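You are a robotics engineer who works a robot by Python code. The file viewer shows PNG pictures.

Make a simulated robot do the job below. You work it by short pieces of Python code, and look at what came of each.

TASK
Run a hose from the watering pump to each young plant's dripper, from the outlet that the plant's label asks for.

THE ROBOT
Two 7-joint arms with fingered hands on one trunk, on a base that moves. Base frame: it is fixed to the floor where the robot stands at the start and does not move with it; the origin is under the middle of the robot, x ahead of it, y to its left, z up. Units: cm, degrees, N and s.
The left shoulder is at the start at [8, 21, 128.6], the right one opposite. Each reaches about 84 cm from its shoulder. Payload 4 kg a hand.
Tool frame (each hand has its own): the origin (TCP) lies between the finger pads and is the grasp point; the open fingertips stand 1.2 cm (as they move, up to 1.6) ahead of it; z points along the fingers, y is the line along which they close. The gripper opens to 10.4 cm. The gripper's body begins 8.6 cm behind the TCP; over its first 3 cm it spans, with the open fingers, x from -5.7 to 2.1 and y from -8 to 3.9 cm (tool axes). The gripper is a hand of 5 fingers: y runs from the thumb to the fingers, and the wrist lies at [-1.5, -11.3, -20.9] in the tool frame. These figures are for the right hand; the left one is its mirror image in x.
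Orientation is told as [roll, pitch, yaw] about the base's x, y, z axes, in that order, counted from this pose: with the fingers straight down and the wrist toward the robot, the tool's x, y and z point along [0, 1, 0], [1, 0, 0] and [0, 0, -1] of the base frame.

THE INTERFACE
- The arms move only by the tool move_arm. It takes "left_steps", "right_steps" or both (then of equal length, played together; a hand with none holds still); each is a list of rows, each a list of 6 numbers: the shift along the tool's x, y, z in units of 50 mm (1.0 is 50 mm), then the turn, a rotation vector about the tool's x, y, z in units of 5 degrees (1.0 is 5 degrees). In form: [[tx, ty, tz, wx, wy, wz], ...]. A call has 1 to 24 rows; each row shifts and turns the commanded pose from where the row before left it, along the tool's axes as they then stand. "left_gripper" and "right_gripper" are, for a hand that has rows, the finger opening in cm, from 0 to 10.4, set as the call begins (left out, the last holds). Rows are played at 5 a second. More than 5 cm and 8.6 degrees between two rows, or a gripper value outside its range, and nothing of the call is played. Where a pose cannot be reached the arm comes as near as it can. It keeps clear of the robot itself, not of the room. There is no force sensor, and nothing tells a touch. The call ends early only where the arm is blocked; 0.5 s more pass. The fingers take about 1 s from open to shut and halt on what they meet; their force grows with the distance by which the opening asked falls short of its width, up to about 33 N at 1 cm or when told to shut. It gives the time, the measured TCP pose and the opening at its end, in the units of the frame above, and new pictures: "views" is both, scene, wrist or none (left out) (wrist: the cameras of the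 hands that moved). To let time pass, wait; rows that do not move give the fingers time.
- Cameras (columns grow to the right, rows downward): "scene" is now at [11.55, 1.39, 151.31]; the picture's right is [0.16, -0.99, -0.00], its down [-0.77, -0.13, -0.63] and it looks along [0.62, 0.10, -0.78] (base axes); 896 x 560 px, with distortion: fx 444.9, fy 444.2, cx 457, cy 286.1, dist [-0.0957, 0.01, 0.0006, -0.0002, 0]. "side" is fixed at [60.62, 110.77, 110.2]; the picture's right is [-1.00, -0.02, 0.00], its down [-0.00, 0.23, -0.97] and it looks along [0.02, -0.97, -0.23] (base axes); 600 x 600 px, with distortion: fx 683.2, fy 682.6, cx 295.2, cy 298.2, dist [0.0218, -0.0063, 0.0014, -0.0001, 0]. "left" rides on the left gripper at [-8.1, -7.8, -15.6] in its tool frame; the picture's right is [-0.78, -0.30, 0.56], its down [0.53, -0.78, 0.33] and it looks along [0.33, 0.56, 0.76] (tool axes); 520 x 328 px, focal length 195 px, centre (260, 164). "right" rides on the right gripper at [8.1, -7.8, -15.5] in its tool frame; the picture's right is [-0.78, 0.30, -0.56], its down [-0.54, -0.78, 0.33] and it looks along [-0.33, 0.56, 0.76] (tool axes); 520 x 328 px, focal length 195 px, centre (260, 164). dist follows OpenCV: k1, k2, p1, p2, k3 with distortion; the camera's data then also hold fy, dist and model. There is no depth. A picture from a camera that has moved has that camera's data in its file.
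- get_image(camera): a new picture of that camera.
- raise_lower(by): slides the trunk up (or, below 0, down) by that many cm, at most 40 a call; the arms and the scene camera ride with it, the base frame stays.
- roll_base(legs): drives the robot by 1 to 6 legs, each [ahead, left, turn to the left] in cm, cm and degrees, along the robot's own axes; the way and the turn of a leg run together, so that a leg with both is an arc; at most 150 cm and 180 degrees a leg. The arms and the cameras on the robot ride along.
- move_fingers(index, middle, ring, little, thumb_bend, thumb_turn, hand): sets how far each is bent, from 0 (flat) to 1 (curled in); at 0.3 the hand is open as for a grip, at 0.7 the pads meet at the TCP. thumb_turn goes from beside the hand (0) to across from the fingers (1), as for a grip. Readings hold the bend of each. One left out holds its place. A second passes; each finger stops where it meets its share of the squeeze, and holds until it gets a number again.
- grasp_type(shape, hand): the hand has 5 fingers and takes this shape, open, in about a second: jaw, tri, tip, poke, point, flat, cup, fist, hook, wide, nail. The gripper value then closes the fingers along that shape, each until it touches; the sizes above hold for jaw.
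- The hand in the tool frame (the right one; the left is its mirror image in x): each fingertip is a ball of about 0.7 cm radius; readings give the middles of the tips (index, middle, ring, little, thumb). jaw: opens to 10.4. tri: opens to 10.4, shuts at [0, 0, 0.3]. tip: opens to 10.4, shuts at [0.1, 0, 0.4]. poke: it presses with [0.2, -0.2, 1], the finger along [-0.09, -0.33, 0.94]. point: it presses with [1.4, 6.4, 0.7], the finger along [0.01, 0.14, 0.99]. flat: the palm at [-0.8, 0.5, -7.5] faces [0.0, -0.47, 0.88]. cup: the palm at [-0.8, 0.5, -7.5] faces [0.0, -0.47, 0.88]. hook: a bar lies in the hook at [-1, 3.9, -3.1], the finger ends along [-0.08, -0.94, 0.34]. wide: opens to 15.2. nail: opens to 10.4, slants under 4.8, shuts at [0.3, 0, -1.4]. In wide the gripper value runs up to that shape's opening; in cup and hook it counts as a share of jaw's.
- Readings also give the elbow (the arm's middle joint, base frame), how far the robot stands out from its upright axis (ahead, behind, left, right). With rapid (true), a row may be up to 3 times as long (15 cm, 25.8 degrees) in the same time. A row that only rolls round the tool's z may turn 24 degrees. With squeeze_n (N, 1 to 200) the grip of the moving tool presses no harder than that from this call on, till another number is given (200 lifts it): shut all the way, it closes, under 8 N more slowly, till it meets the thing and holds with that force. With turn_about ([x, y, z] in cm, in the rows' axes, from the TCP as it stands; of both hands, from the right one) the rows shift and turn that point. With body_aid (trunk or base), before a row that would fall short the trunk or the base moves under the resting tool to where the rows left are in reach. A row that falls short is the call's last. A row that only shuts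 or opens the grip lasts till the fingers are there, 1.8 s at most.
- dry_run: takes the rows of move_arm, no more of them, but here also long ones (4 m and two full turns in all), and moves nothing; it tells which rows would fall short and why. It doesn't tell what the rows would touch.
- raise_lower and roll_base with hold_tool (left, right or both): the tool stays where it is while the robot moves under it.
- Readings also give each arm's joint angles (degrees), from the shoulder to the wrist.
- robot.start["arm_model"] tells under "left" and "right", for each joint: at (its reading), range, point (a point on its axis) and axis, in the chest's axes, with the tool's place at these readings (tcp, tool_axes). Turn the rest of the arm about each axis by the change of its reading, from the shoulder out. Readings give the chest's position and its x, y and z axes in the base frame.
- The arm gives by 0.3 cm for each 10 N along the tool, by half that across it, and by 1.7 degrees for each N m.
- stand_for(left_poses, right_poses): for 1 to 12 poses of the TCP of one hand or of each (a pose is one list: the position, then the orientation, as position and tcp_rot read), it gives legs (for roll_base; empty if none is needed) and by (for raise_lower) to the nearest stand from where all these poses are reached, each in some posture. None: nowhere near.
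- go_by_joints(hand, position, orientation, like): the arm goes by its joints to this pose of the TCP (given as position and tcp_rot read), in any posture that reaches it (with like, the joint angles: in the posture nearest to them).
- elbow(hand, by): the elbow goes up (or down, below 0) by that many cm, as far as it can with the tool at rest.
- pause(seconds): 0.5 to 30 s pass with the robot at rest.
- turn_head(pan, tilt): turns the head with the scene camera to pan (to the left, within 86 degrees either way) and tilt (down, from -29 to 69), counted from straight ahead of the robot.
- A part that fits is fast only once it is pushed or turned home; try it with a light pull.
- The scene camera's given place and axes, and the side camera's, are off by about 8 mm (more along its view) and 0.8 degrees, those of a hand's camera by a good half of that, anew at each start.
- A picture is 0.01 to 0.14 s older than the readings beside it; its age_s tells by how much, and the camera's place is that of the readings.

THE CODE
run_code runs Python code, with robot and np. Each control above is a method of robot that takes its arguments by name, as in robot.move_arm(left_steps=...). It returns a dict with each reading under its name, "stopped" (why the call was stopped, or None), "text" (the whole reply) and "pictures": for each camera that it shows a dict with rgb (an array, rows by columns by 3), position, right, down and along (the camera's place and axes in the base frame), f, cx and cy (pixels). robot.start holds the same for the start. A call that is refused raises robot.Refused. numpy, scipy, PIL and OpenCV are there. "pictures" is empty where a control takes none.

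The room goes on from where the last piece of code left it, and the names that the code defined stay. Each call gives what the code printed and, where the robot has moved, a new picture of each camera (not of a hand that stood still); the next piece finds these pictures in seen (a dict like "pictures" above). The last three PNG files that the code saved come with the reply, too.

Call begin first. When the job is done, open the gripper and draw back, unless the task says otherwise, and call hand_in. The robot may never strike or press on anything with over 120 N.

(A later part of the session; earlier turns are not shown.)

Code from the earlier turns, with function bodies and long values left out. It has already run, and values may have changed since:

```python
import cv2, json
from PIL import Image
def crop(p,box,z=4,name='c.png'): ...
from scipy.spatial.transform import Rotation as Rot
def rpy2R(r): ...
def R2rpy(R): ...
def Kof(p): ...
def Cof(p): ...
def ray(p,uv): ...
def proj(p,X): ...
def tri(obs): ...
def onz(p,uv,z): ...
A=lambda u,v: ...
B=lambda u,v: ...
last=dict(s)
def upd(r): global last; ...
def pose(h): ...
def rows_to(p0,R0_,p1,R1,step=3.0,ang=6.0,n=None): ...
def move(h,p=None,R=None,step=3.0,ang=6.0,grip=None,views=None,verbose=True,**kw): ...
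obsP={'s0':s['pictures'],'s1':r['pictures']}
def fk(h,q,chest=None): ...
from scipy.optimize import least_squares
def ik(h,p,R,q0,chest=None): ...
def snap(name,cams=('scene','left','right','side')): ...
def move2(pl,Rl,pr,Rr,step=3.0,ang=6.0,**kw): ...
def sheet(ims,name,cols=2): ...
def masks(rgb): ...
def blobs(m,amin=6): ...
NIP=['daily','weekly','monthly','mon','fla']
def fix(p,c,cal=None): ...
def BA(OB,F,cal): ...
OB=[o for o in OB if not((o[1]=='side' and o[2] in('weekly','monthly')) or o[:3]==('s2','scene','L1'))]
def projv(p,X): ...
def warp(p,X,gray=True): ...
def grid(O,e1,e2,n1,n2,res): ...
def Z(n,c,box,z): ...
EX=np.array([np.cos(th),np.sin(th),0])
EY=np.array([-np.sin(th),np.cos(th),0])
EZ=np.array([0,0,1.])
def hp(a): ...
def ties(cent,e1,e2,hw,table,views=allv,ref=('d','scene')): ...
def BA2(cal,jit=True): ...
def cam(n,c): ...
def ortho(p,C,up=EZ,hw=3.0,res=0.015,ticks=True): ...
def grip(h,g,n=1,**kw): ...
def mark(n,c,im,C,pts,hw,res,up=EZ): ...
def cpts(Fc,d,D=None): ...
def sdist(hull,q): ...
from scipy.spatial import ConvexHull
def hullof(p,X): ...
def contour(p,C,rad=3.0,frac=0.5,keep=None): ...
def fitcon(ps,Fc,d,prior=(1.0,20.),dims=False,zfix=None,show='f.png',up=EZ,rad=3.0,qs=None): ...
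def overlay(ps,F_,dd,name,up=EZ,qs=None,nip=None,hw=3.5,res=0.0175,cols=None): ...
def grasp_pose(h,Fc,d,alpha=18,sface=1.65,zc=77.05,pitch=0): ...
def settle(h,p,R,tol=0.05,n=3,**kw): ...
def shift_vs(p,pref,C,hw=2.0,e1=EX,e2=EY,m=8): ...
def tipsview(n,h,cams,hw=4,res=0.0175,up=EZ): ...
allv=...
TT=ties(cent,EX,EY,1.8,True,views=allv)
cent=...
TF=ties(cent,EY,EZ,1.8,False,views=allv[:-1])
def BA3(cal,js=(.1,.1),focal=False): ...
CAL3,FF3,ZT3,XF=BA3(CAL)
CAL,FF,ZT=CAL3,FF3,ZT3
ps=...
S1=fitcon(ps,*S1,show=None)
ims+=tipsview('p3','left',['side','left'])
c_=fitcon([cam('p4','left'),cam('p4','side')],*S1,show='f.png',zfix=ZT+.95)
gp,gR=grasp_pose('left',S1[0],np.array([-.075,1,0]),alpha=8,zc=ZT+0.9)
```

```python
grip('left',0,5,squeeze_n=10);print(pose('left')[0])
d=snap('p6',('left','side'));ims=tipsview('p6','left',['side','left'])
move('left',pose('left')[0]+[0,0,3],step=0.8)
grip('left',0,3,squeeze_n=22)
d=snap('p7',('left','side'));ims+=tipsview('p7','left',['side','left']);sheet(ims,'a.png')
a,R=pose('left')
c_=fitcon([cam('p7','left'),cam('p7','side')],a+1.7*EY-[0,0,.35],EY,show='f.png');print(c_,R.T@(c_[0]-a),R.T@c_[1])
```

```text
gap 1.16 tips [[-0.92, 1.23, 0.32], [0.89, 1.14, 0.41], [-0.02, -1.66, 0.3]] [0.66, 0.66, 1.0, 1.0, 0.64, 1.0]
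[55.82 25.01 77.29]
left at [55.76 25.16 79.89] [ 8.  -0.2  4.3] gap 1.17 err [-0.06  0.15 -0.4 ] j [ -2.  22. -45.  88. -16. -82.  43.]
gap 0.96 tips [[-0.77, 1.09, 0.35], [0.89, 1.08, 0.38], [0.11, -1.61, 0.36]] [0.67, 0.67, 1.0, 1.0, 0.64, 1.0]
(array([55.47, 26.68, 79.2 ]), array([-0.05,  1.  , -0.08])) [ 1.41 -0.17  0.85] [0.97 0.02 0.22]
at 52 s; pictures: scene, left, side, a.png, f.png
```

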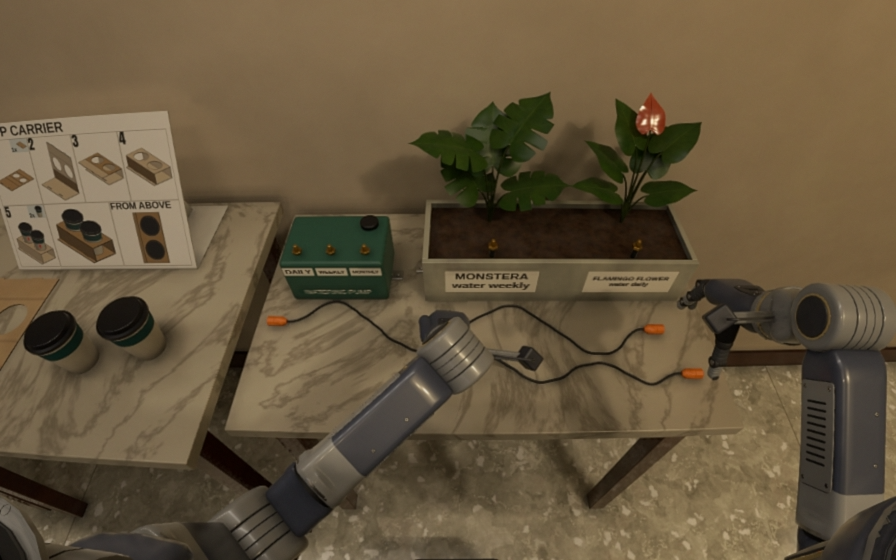

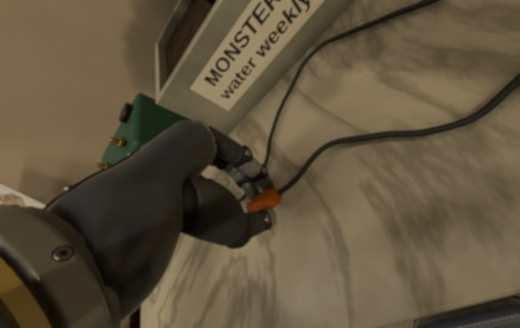

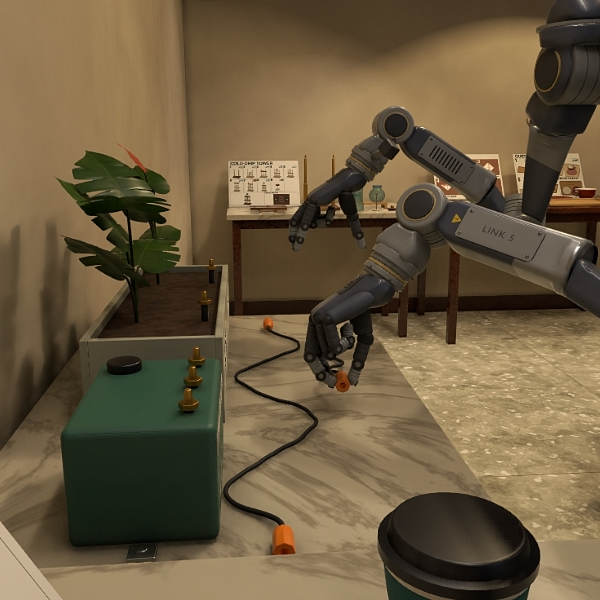

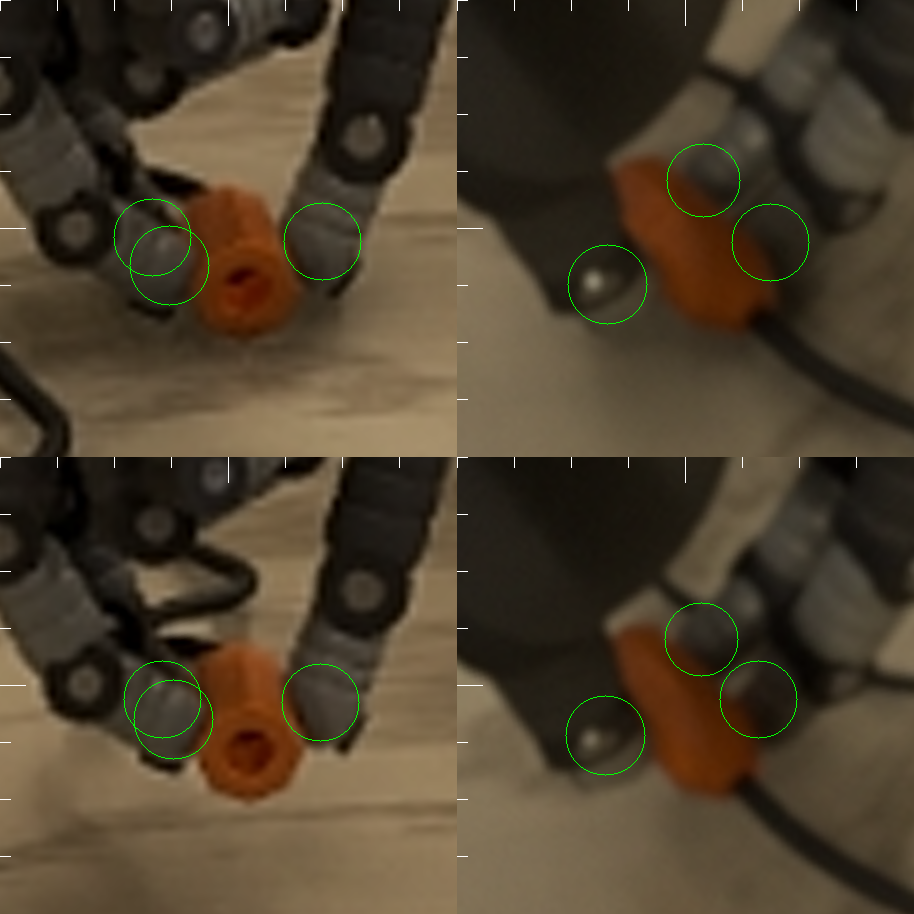

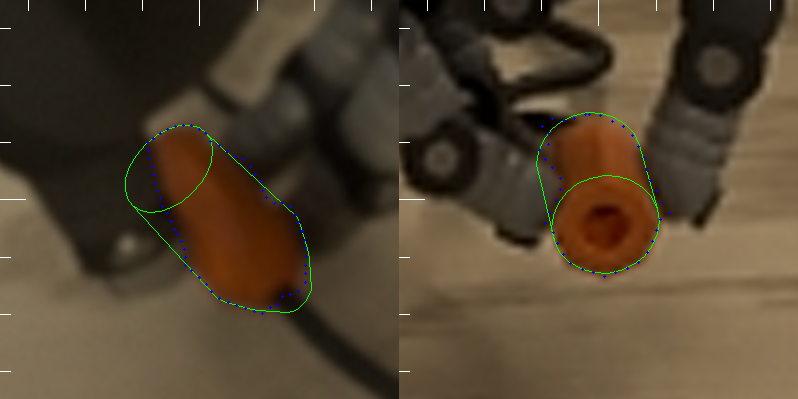

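```python
HOLD={'left':(R.T@(c_[0]-a),R.T@c_[1])}
def upright(h,yaw,dt=None):
    dt=HOLD[h][1] if dt is None else dt
    R=rpy2R([-80 if h=='left' else 80,0,yaw]);d=R@dt;ax=np.cross(d,-EZ)
    return Rot.from_rotvec(ax/np.linalg.norm(ax)*np.arccos(-d[2]/np.linalg.norm(d))).as_matrix()@R
Ru=upright('left',90);print(R2rpy(Ru))
move('left',[56,28,90],[-20,0,20],step=1.5,ang=4)
move('left',[61,38,95],[-55,0,60],step=1.5,ang=4)
move('left',[64,44,95],Ru,step=1.5,ang=4)
d=snap('q1')
a,R=pose('left');print(last['left_elbow'],last['left_fingertips'])
c_=fitcon([cam('q1',c) for c in('left','side','scene')],a+R@HOLD['left'][0],R@HOLD['left'][1],show='f.png');print(c_,R.T@(c_[0]-a),R.T@c_[1])
```

```text
[-77.06   1.34  90.03]
left at [56.05 27.79 89.92] [-19.9   0.3  19.8] gap 0.86 err [ 0.05 -0.21 -0.08] j [  8.  18. -35. 108.  -2. -84.  50.]
left at [61.01 38.3  95.09] [-55.4   0.   60.1] gap 0.85 err [0.01 0.3  0.09] j [ 12.   4. -26. 113. -21. -58.  91.]
left at [63.99 43.89 94.99] [-76.8   1.1  89.8] gap 0.82 err [-0.01 -0.11 -0.01] j [  5.   7. -29.  95. -66. -60. 152.]
[15.39, 41.89, 90.61] [[-0.92, 1.08, 0.45], [0.78, 1.12, 0.46], [2.52, -0.4, -6.47], [3.7, -0.56, -7.08], [0.05, -1.61, 0.3]]
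(array([64.81, 43.8 , 92.93]), array([ 0.05,  0.05, -1.  ])) [ 1.82 -0.05  1.27] [0.96 0.07 0.28]
at 61 s; pictures: scene, left, side, f.png
```

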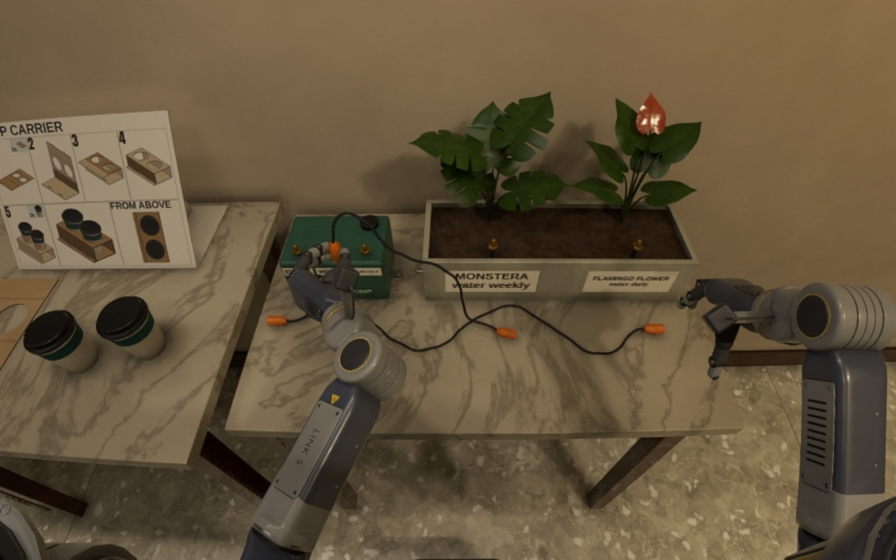

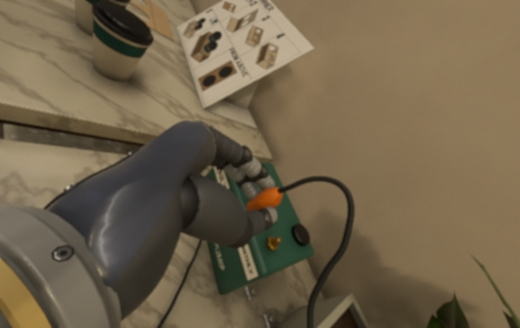

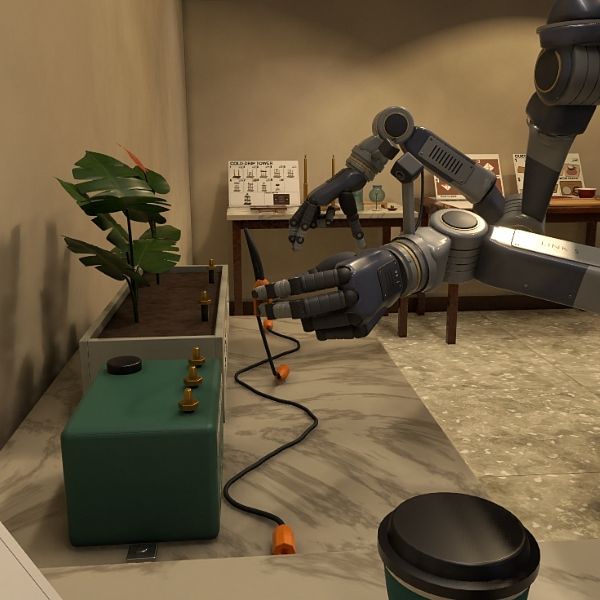

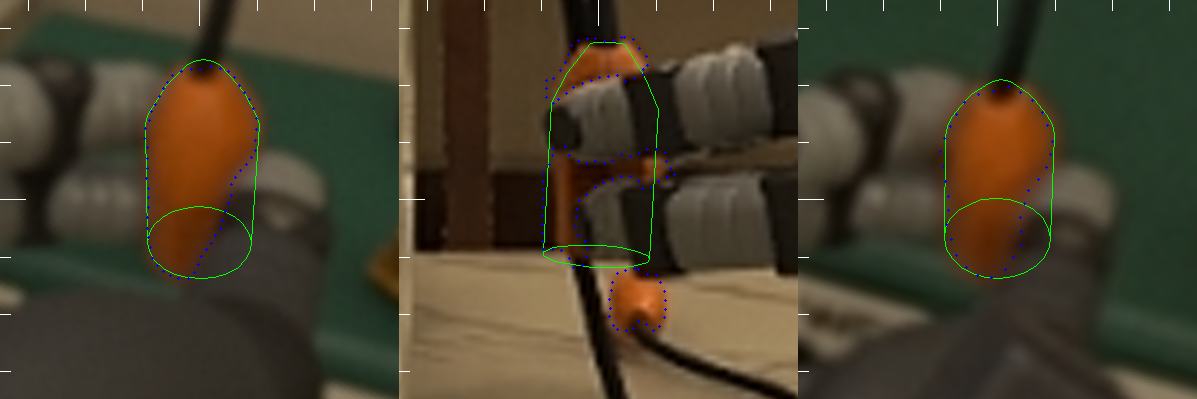

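```python
def wcrop(n,h='left',z=7):
    box=(230,170,300,230) if h=='left' else (220,170,290,230)
    im=np.array(Image.fromarray(obsP[n][h]['rgb']).crop(box).resize((70*z,60*z),Image.BICUBIC))
    for k in range(0,70,10): cv2.line(im,(k*z,0),(k*z,60*z),(90,90,90));cv2.line(im,(0,k*z),(70*z,k*z),(90,90,90))
    return im
upd(robot.pause(seconds=3));snap('q2',('left','side'));print(last['left_finger_gap'],last['left_fingertips'])
sheet([wcrop(n) for n in('p6','p7','q1','q2')],'a.png')
```

```text
0.82 [[-0.92, 1.08, 0.45], [0.78, 1.12, 0.46], [2.52, -0.4, -6.47], [3.7, -0.56, -7.08], [0.05, -1.61, 0.3]]
at 64 s; pictures: scene, side, a.png
```

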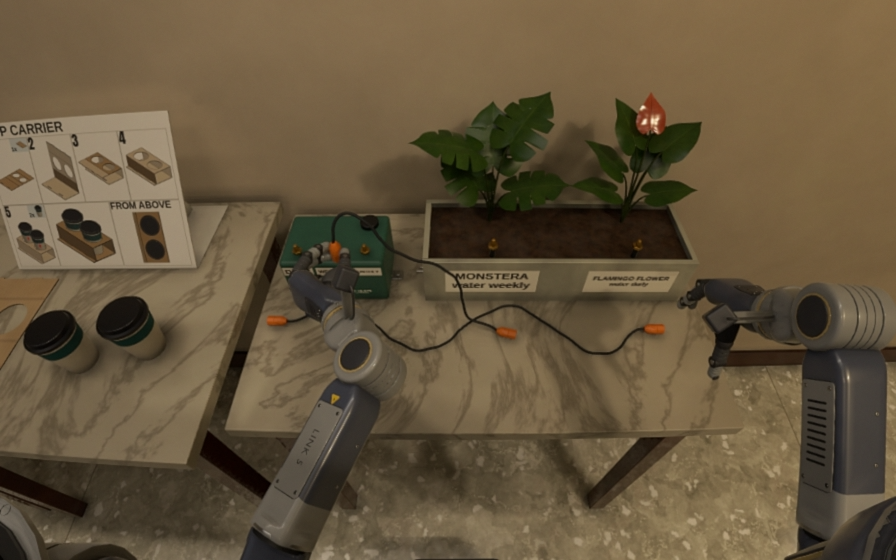

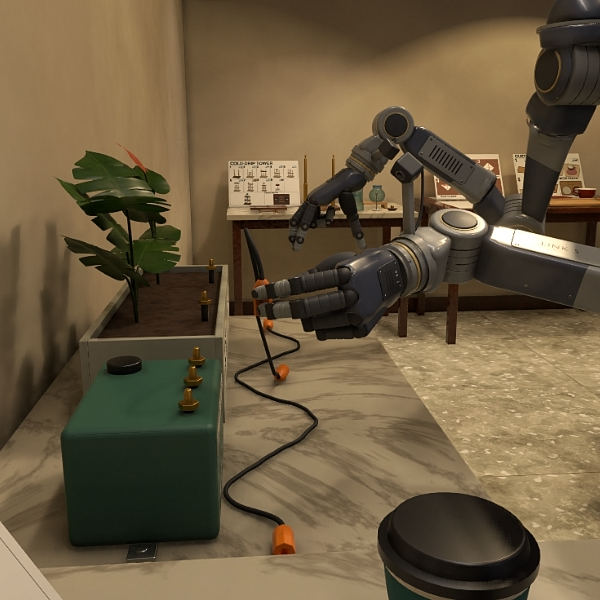

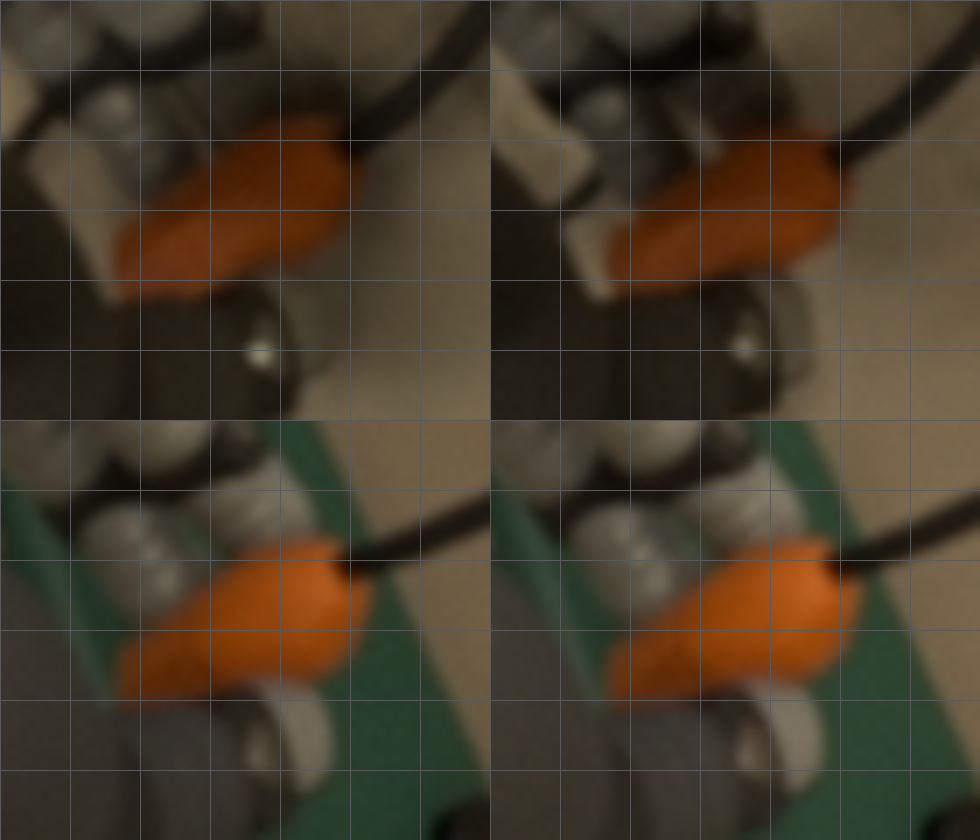

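```python
def dry(h,p,R):
    a,Ra=pose(h);print(robot.dry_run(**{h+'_steps':rows_to(a,Ra,np.array(p,float),R,3,6)[:24]})['text'])
Ru2=upright('left',135);dry('left',[60,48,97],Ru2)
print(ik('left',np.array([60,48,97.]),Ru2,last['left_joint angles']))
```

```text
every row is in reach
left fingertips at the last pose, as now bent (base frame): [[59.6, 49.1, 97.8], [59.4, 48.8, 96.1], [55.3, 42.6, 96.1], [55.0, 41.9, 95.0], [61.3, 47.0, 97.0]]
(array([ -13.48,   31.06,  -21.31,   69.58,  -70.4 , -111.35,  168.12]), np.float64(0.001399218312208737))
at 64 s; pictures: scene, side
```

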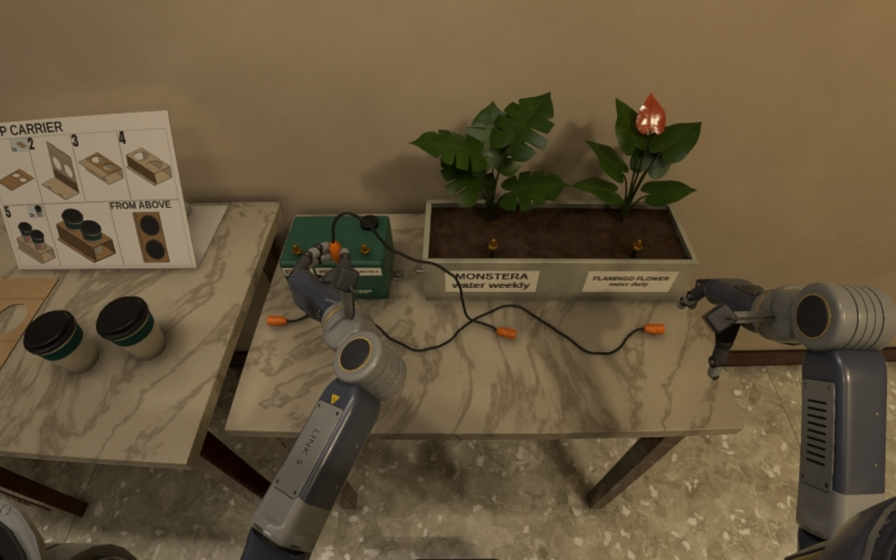

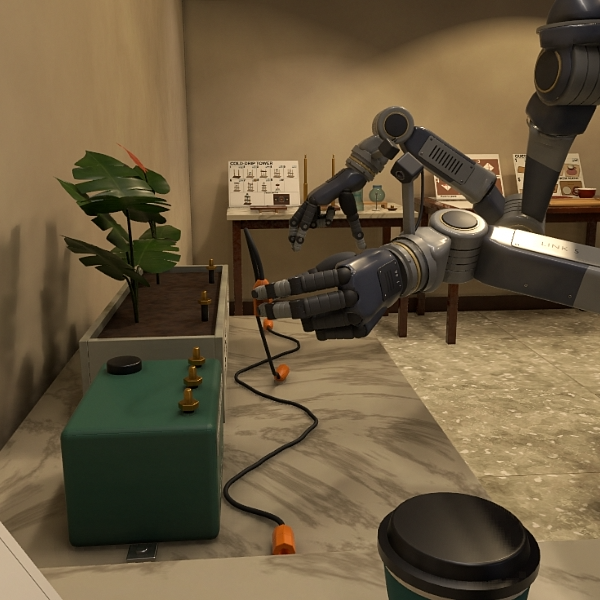

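```python
move('left',[65,48,94],upright('left',122),step=1.5,ang=4);snap('q3')
def totool(n,c,h):
    p=cam(n,c);a,R=obsP[n]['L' if h=='left' else 'R'];q=dict(p);q['position']=R.T@(p['position']-a)
    for k in('right','down','along'):q[k]=R.T@p[k]
    return q
def prune(ps,qs,Fc,d,lim=3.0):
    return [q[sdist(hullof(p,cpts(Fc,d)),q)<lim] if len(q) else q for p,q in zip(ps,qs)]
def inhand(h,views,show='f.png',init=None):
    ps=[totool(n,c,h) for n,c in views];Fc,d=init or HOLD[h]
    qs=prune(ps,[contour(p,Fc-1.7*d,2.6) for p in ps],Fc,d,4)
    Fc,d=fitcon(ps,Fc,d,show=None,qs=qs);qs=prune(ps,qs,Fc,d,1.5)
    Fc,d=fitcon(ps,Fc,d,show=show,qs=qs,up=-d);print('in hand',Fc,d,'tilt',np.degrees(np.arcsin(d[1:])));return Fc,d
HOLD['left']=(R.T@(c_[0]-a),R.T@c_[1])
H=inhand('left',[('q3','side'),('q3','left'),('q3','scene'),('q2','side'),('q1','scene')])
```

```text
left at [64.96 47.84 94.09] [-77.    1.3 121.8] gap 0.82 err [-0.04 -0.16  0.09] j [ -7.  29. -28.  68. -66. -97. 170.]
in hand [1.75 0.08 1.19] [0.97 0.07 0.24] tilt [ 4.14 13.71]
at 67 s; pictures: scene, left, side, f.png
```

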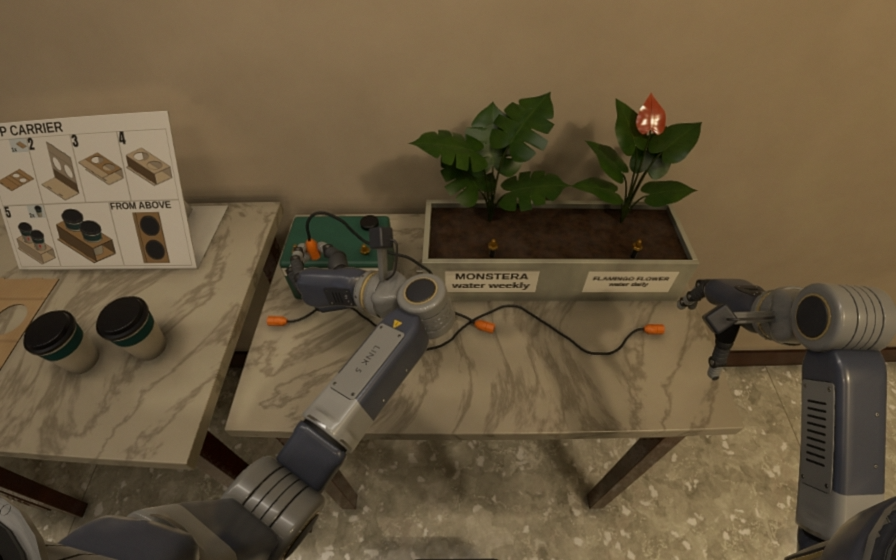

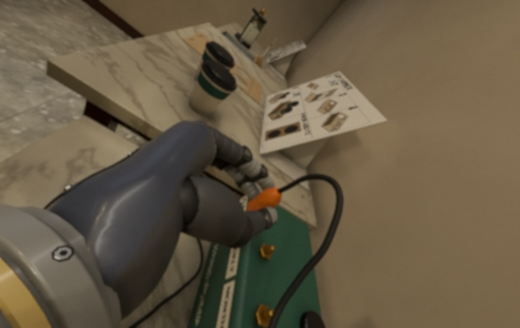

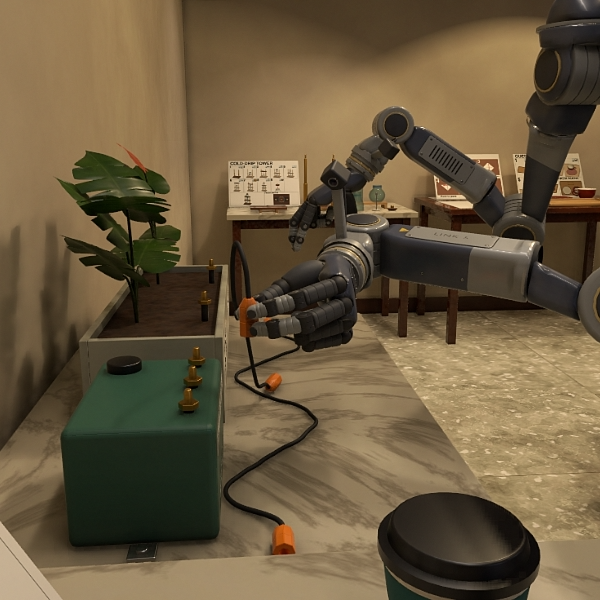

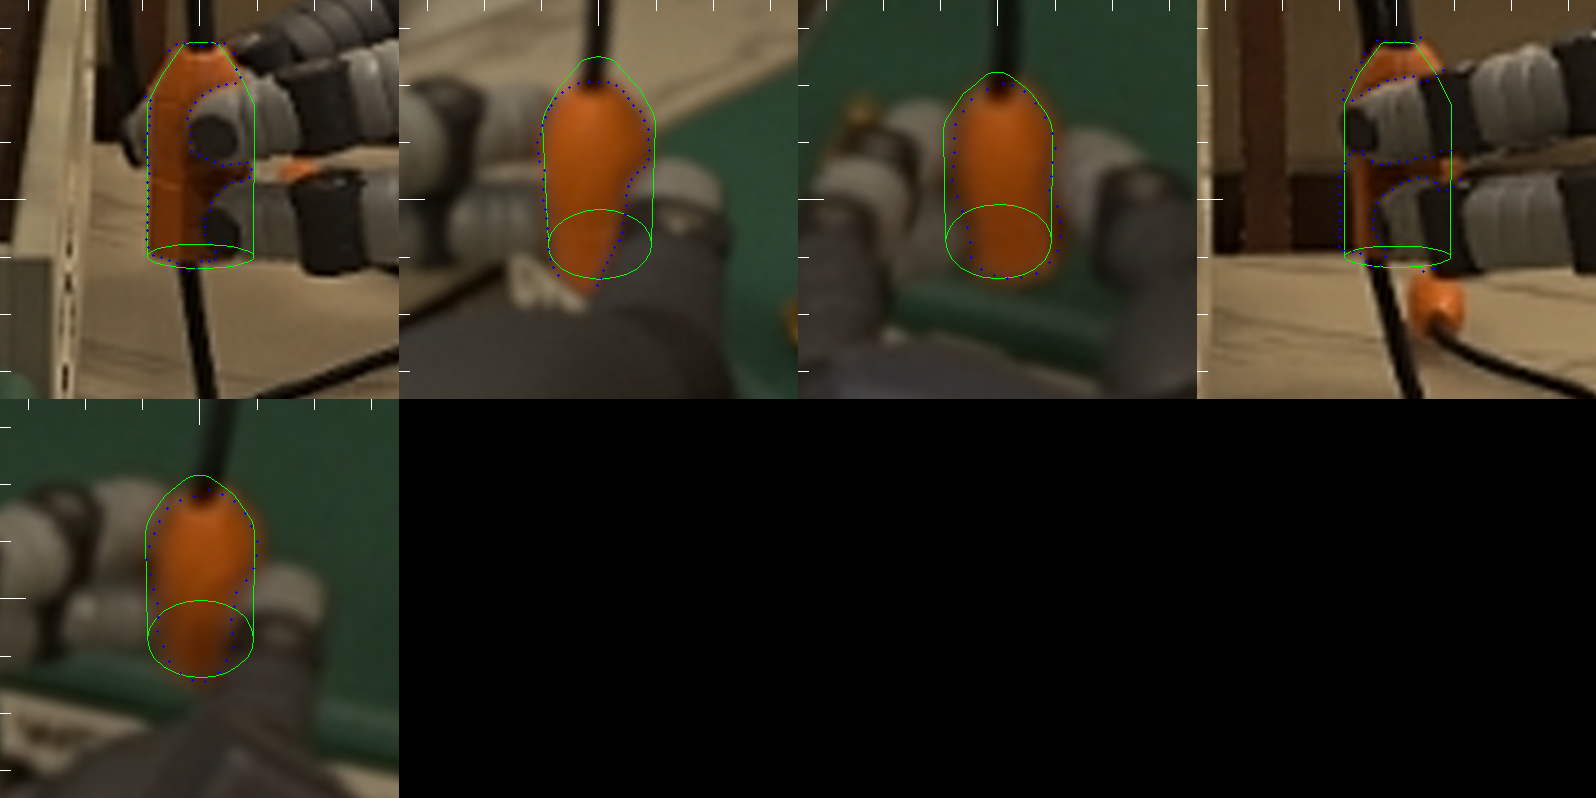

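```python
HOLD['left']=H
TOP={k:FF[k]+[0,0,1.17] for k in NIP}
def tcp_for(h,face,R): return face-R@HOLD[h][0]
Ru=upright('left',100);print(R2rpy(Ru))
tp=tcp_for('left',TOP['weekly']-4.5*EX+[0,0,0.8],Ru)
move('left',tp,Ru,step=1.2,ang=4);snap('q4')
def nipview(ps,top,name,hw=2.0,res=0.01):
    ims=[]
    t=np.linspace(0,2*np.pi,24,endpoint=False);ring=np.stack([np.cos(t),np.sin(t),0*t],1)
    for p in ps:
        C=top-[0,0,.9];v=C-p['position'];dist=np.linalg.norm(v);v=v/dist;e2=-(EZ-(EZ@v)*v);e2/=np.linalg.norm(e2);e1=np.cross(e2,v)
        im=ortho(p,C,EZ,hw,res);im=np.clip(im*1.5,0,255).astype(np.uint8)
        for r_,za,zb in((.35,0,-1.3),(.85,-1.3,-1.72)):
            X=np.r_[top+r_*ring+za*EZ,top+r_*ring+zb*EZ];w=X-p['position'];w=w*(dist/(w@v))[:,None]+p['position']-C;u=np.stack([w@e1+hw,w@e2+hw],1)/res
            cv2.polylines(im,[u[ConvexHull(u).vertices].round().astype(np.int32)],True,(0,255,255),1)
        ims.append(im)
    sheet(ims,name,min(4,len(ims)))
nipview([cam('q4','side'),cam('q4','left'),cam('q3','left'),cam('a','scene')],TOP['weekly'],'a.png')
a,R=pose('left');overlay([cam('q4',c) for c in('side','left','scene')],a+R@H[0],R@H[1],'b.png',nip=TOP['weekly'],hw=5,res=0.02)
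```

```text
[-76.26   4.14 100.14]
left at [65.95 47.48 91.58] [-76.3   4.1 100. ] gap 0.82 err [ 0.1   0.07 -0.14] j [  5.  14. -30.  83. -66. -68. 163.]
at 70 s; pictures: scene, left, side, a.png, b.png
```

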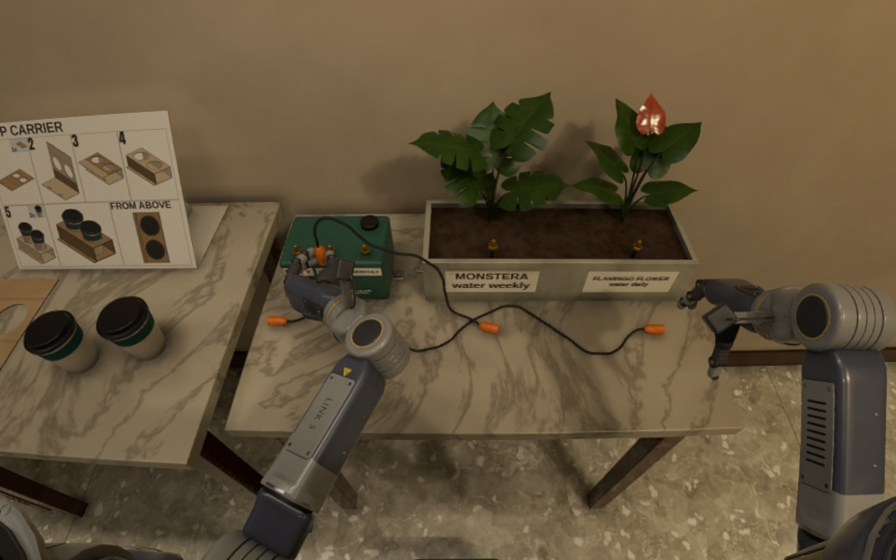

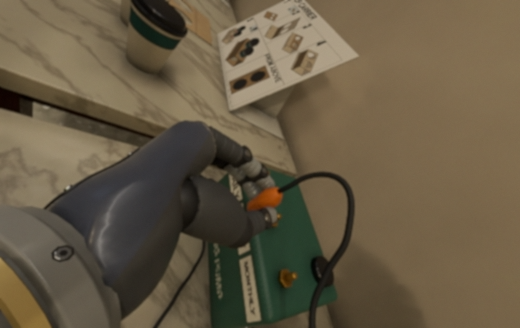

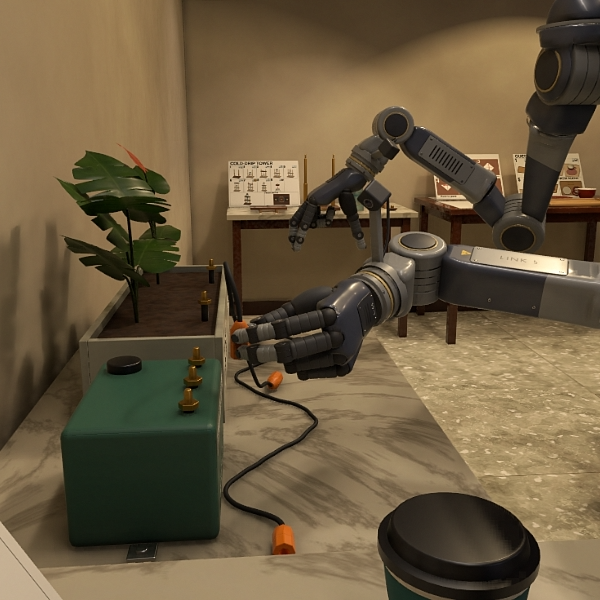

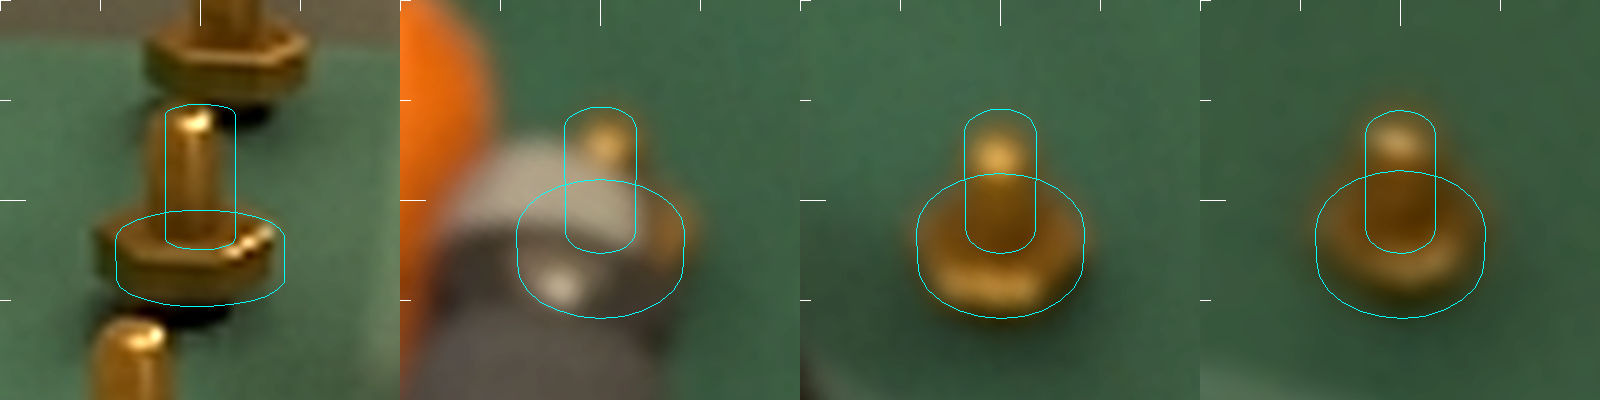

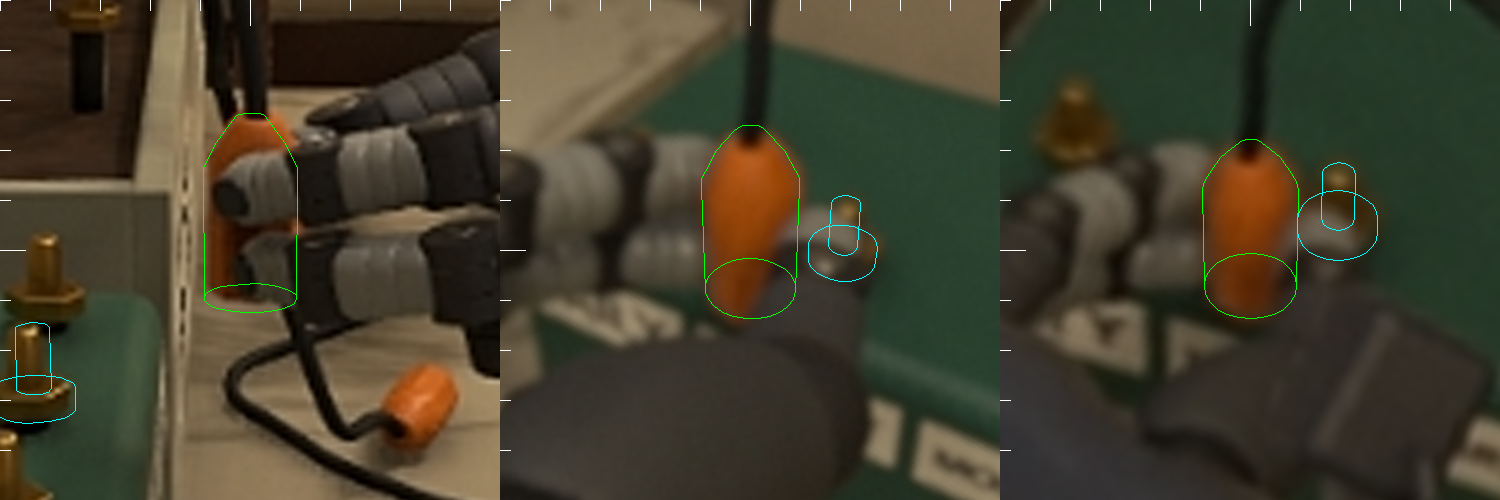

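```python
TOP['weekly']=TOP['weekly']+[0.17,0.08,0]
tp=tcp_for('left',TOP['weekly']+[0,0,0.9],Ru);move('left',tp,Ru,step=0.8,verbose=False)
tp=tcp_for('left',TOP['weekly']+[0,0,0.4],Ru);move('left',tp,Ru,step=0.3)
def look(n,h,k,cams=('side',None,'scene'),hw=3.2,res=0.014,ov=True):
    cams=[h if c is None else c for c in cams];snap(n,cams);a,R=pose(h);Fc,d=a+R@HOLD[h][0],R@HOLD[h][1]
    print(n,'face-top',Fc-TOP[k],'dir',d,'gap',last[h+'_finger_gap'])
    ps=[cam(n,c) for c in cams];overlay(ps,Fc,d,'o.png',nip=TOP[k],hw=hw,res=res)
    top=np.array(Image.open('o.png'));bot=np.concatenate([np.clip(ortho(p,Fc-d,EZ,hw,res)*1.4,0,255).astype(np.uint8) for p in ps],1)
    import os;os.remove('o.png');Image.fromarray(np.concatenate([top,bot],0)).save('a.png')
look('q5','left','weekly')
```

```text
left at [70.38 47.86 91.13] [-76.3   4.2 100.5] gap 0.9 err [-0.12 -0.09 -0.19] j [  2.  23. -29.  72. -64. -68. 167.]
q5 face-top [-0.11 -0.09  0.21] dir [ 0. -0. -1.] gap 0.9
at 78 s; pictures: scene, left, side, a.png
```

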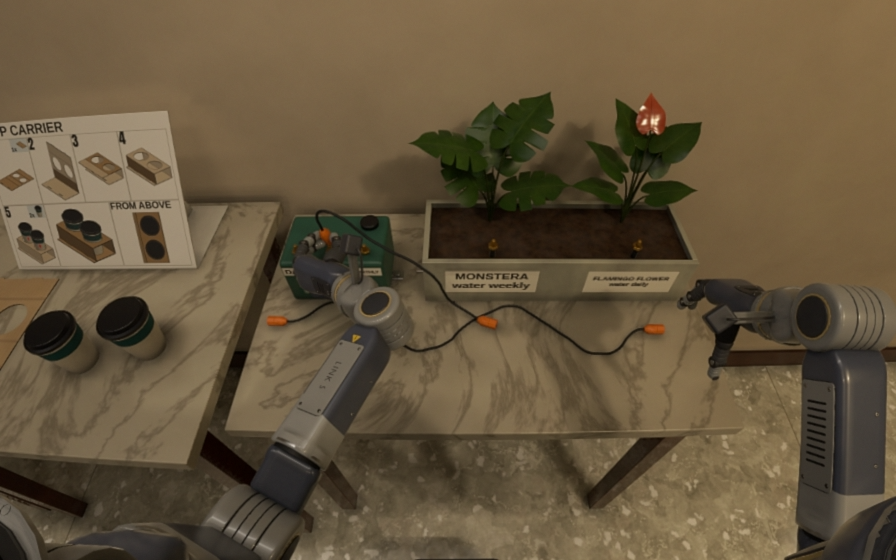

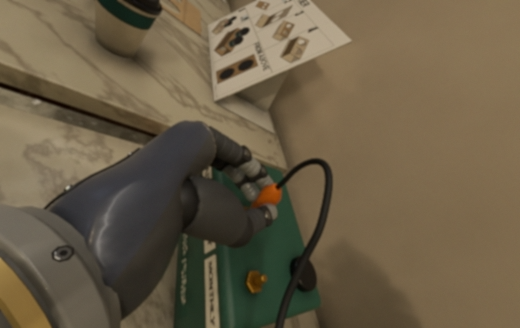

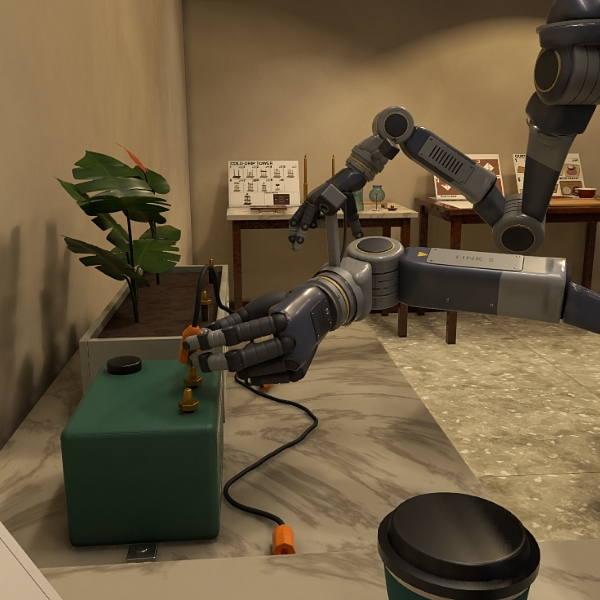

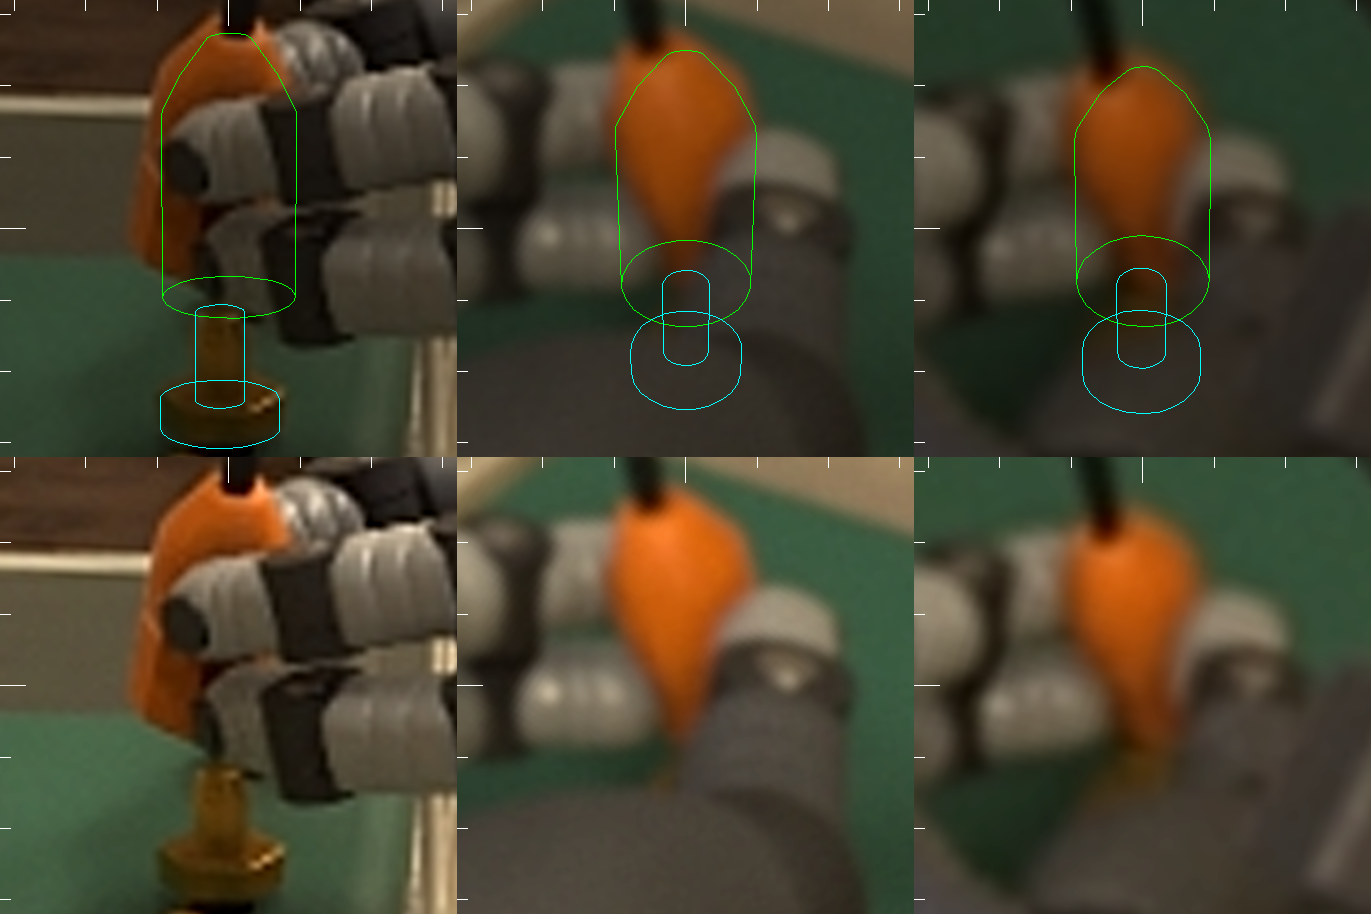

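```python
for n in('q3','q4','q5'):print(n,obsP[n]['tips']['left'][[0,1,4]].tolist())
grip('left',0,1,squeeze_n=12)
move('left',pose('left')[0]+[0,0,0.8],step=.4)
snap('q6');print(last['left_fingertips'],last['t'])
sheet([wcrop(n) for n in('q3','q4','q5','q6')],'b.png')
H2=inhand('left',[('q6','side'),('q6','left'),('q6','scene')],init=(np.array([1.5,-.3,1.5]),np.array([.9,-.15,.42])))
```

```text
q3 [[-0.92, 1.08, 0.45], [0.78, 1.12, 0.46], [0.05, -1.61, 0.3]]
q4 [[-0.92, 1.08, 0.45], [0.78, 1.12, 0.46], [0.05, -1.61, 0.3]]
q5 [[-0.76, 1.23, 0.4], [0.95, 1.02, 0.36], [-0.58, -1.45, 0.31]]
gap 0.02 tips [[-0.9, 0.11, 0.35], [0.99, 0.18, 0.2], [-0.03, 0.38, 0.02]] [0.71, 0.72, 1.0, 1.0, 0.72, 1.0]
left at [70.51 47.84 91.9 ] [-76.3   4.1 100.8] gap 0.02 err [ 0.15 -0.02 -0.04] j [  2.  24. -28.  73. -63. -68. 165.]
[[-0.81, 0.15, 0.28], [0.99, 0.18, 0.2], [2.52, -0.4, -6.47], [3.64, -0.57, -7.0], [-0.03, 0.34, -0.01]] 82.2
in hand [ 1.5 -0.3  1.5] [ 0.9  -0.15  0.42] tilt [-8.59 24.72]
at 82 s; pictures: scene, left, side, b.png, f.png
```

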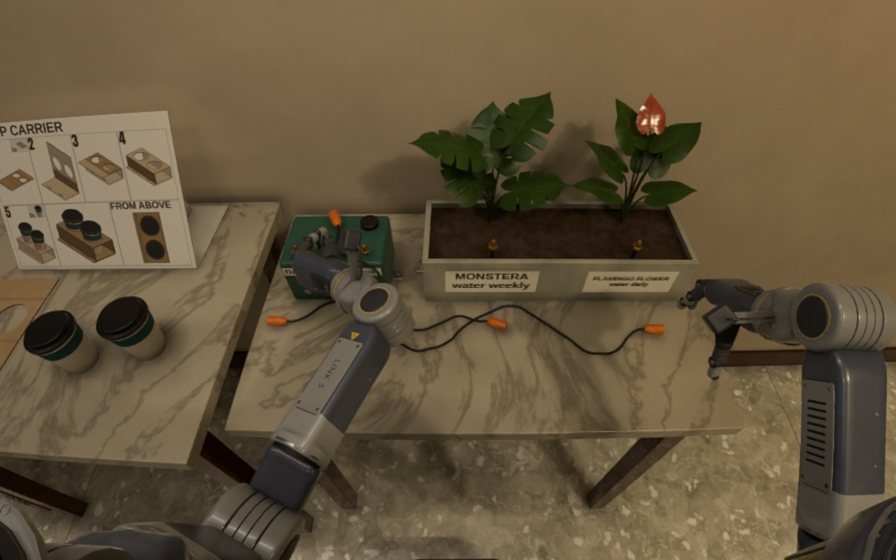

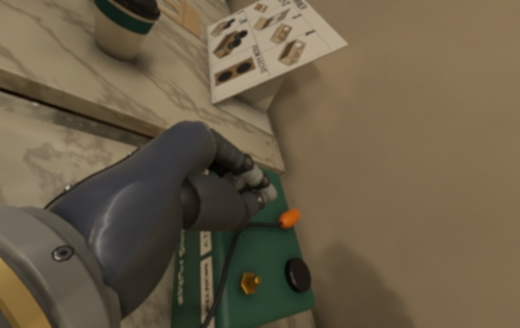

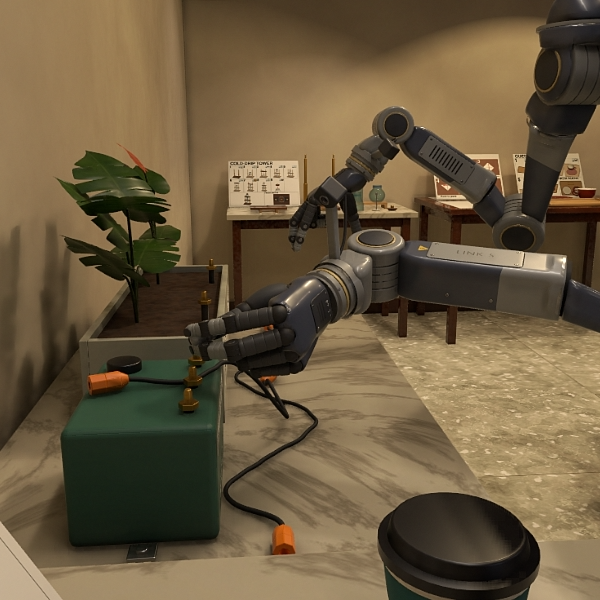

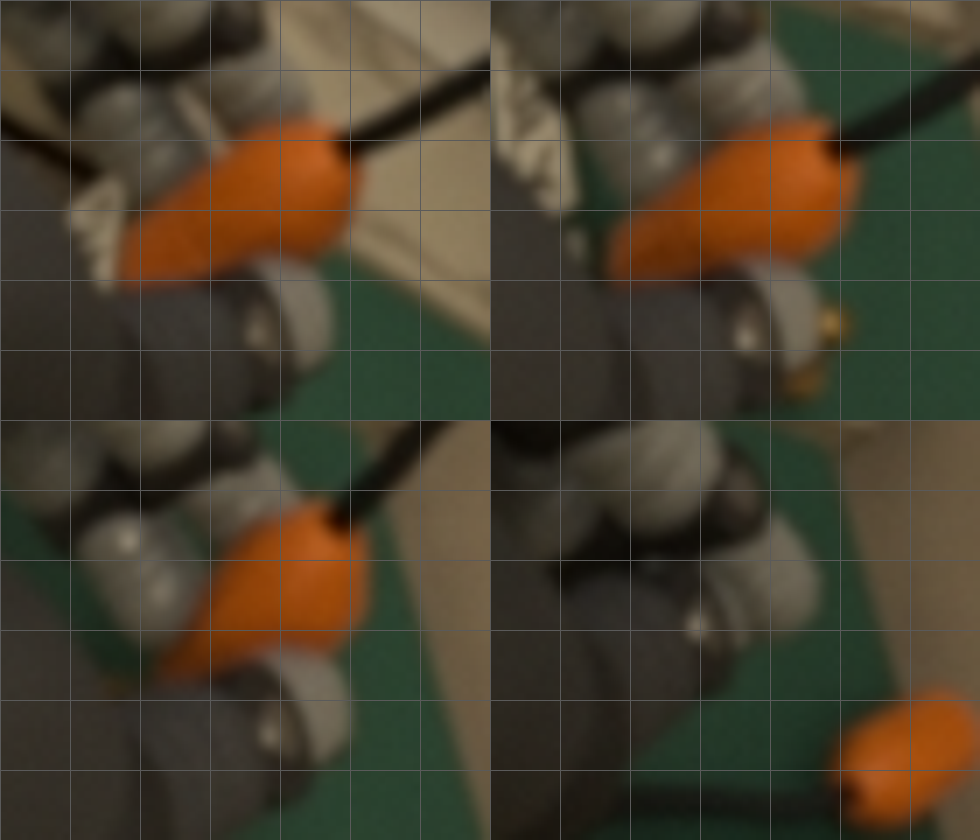

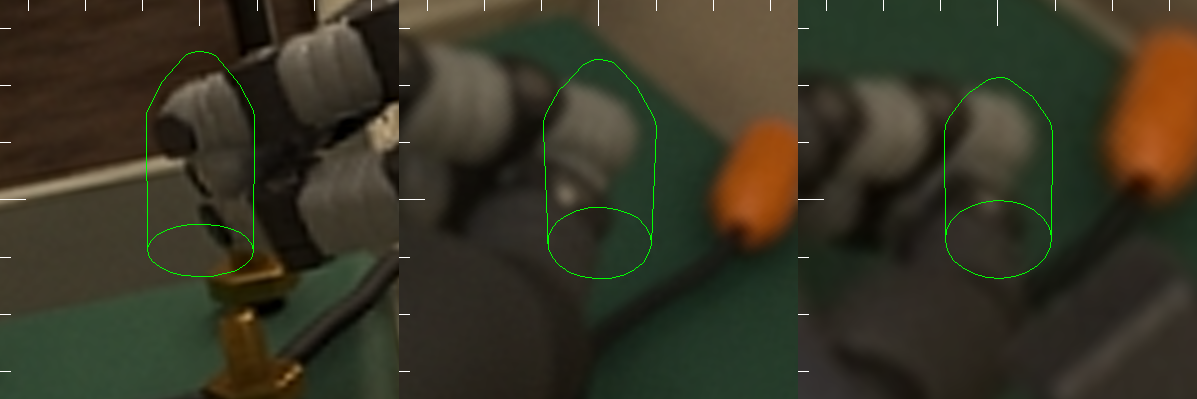

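```python
move('left',pose('left')[0]+[-2,0,8],step=1.5)
move('left',[62,50,102],[-35,0,40],grip=4)
move('left',[66,54,99],[0,0,6])
snap('r1')
X,e=tri([(cam('r1','side'),(108,383)),(cam('q6','scene'),(335,218))]);print(X,e)
c_=fitcon([cam('r1','side'),cam('r1','left'),cam('q6','left'),cam('r1','scene')],X+1.7*np.array([.9,.4,0]),np.array([.9,.4,0]),show='f.png');print(c_)
```

```text
left at [ 68.51  47.96 100.05] [-76.2   4.2 100.6] gap 0.02 err [0.   0.12 0.15] j [  2.  24. -26.  88. -58. -74. 150.]
left at [ 61.89  49.97 101.93] [-35.1   0.1  39.9] gap 3.95 err [-0.11 -0.03 -0.07] j [ 35.  36. -24. 105.  23. -88.  48.]
left at [66.06 53.93 99.08] [ 0.1 -0.2  6. ] gap 3.95 err [ 0.06 -0.07  0.08] j [ 35.  54. -35.  82.  29. -88.   7.]
[79.16 49.34 87.82] [0.14 0.14]
(array([80.55, 50.12, 87.85]), array([0.84, 0.54, 0.  ]))
at 89 s; pictures: scene, left, side, f.png
```

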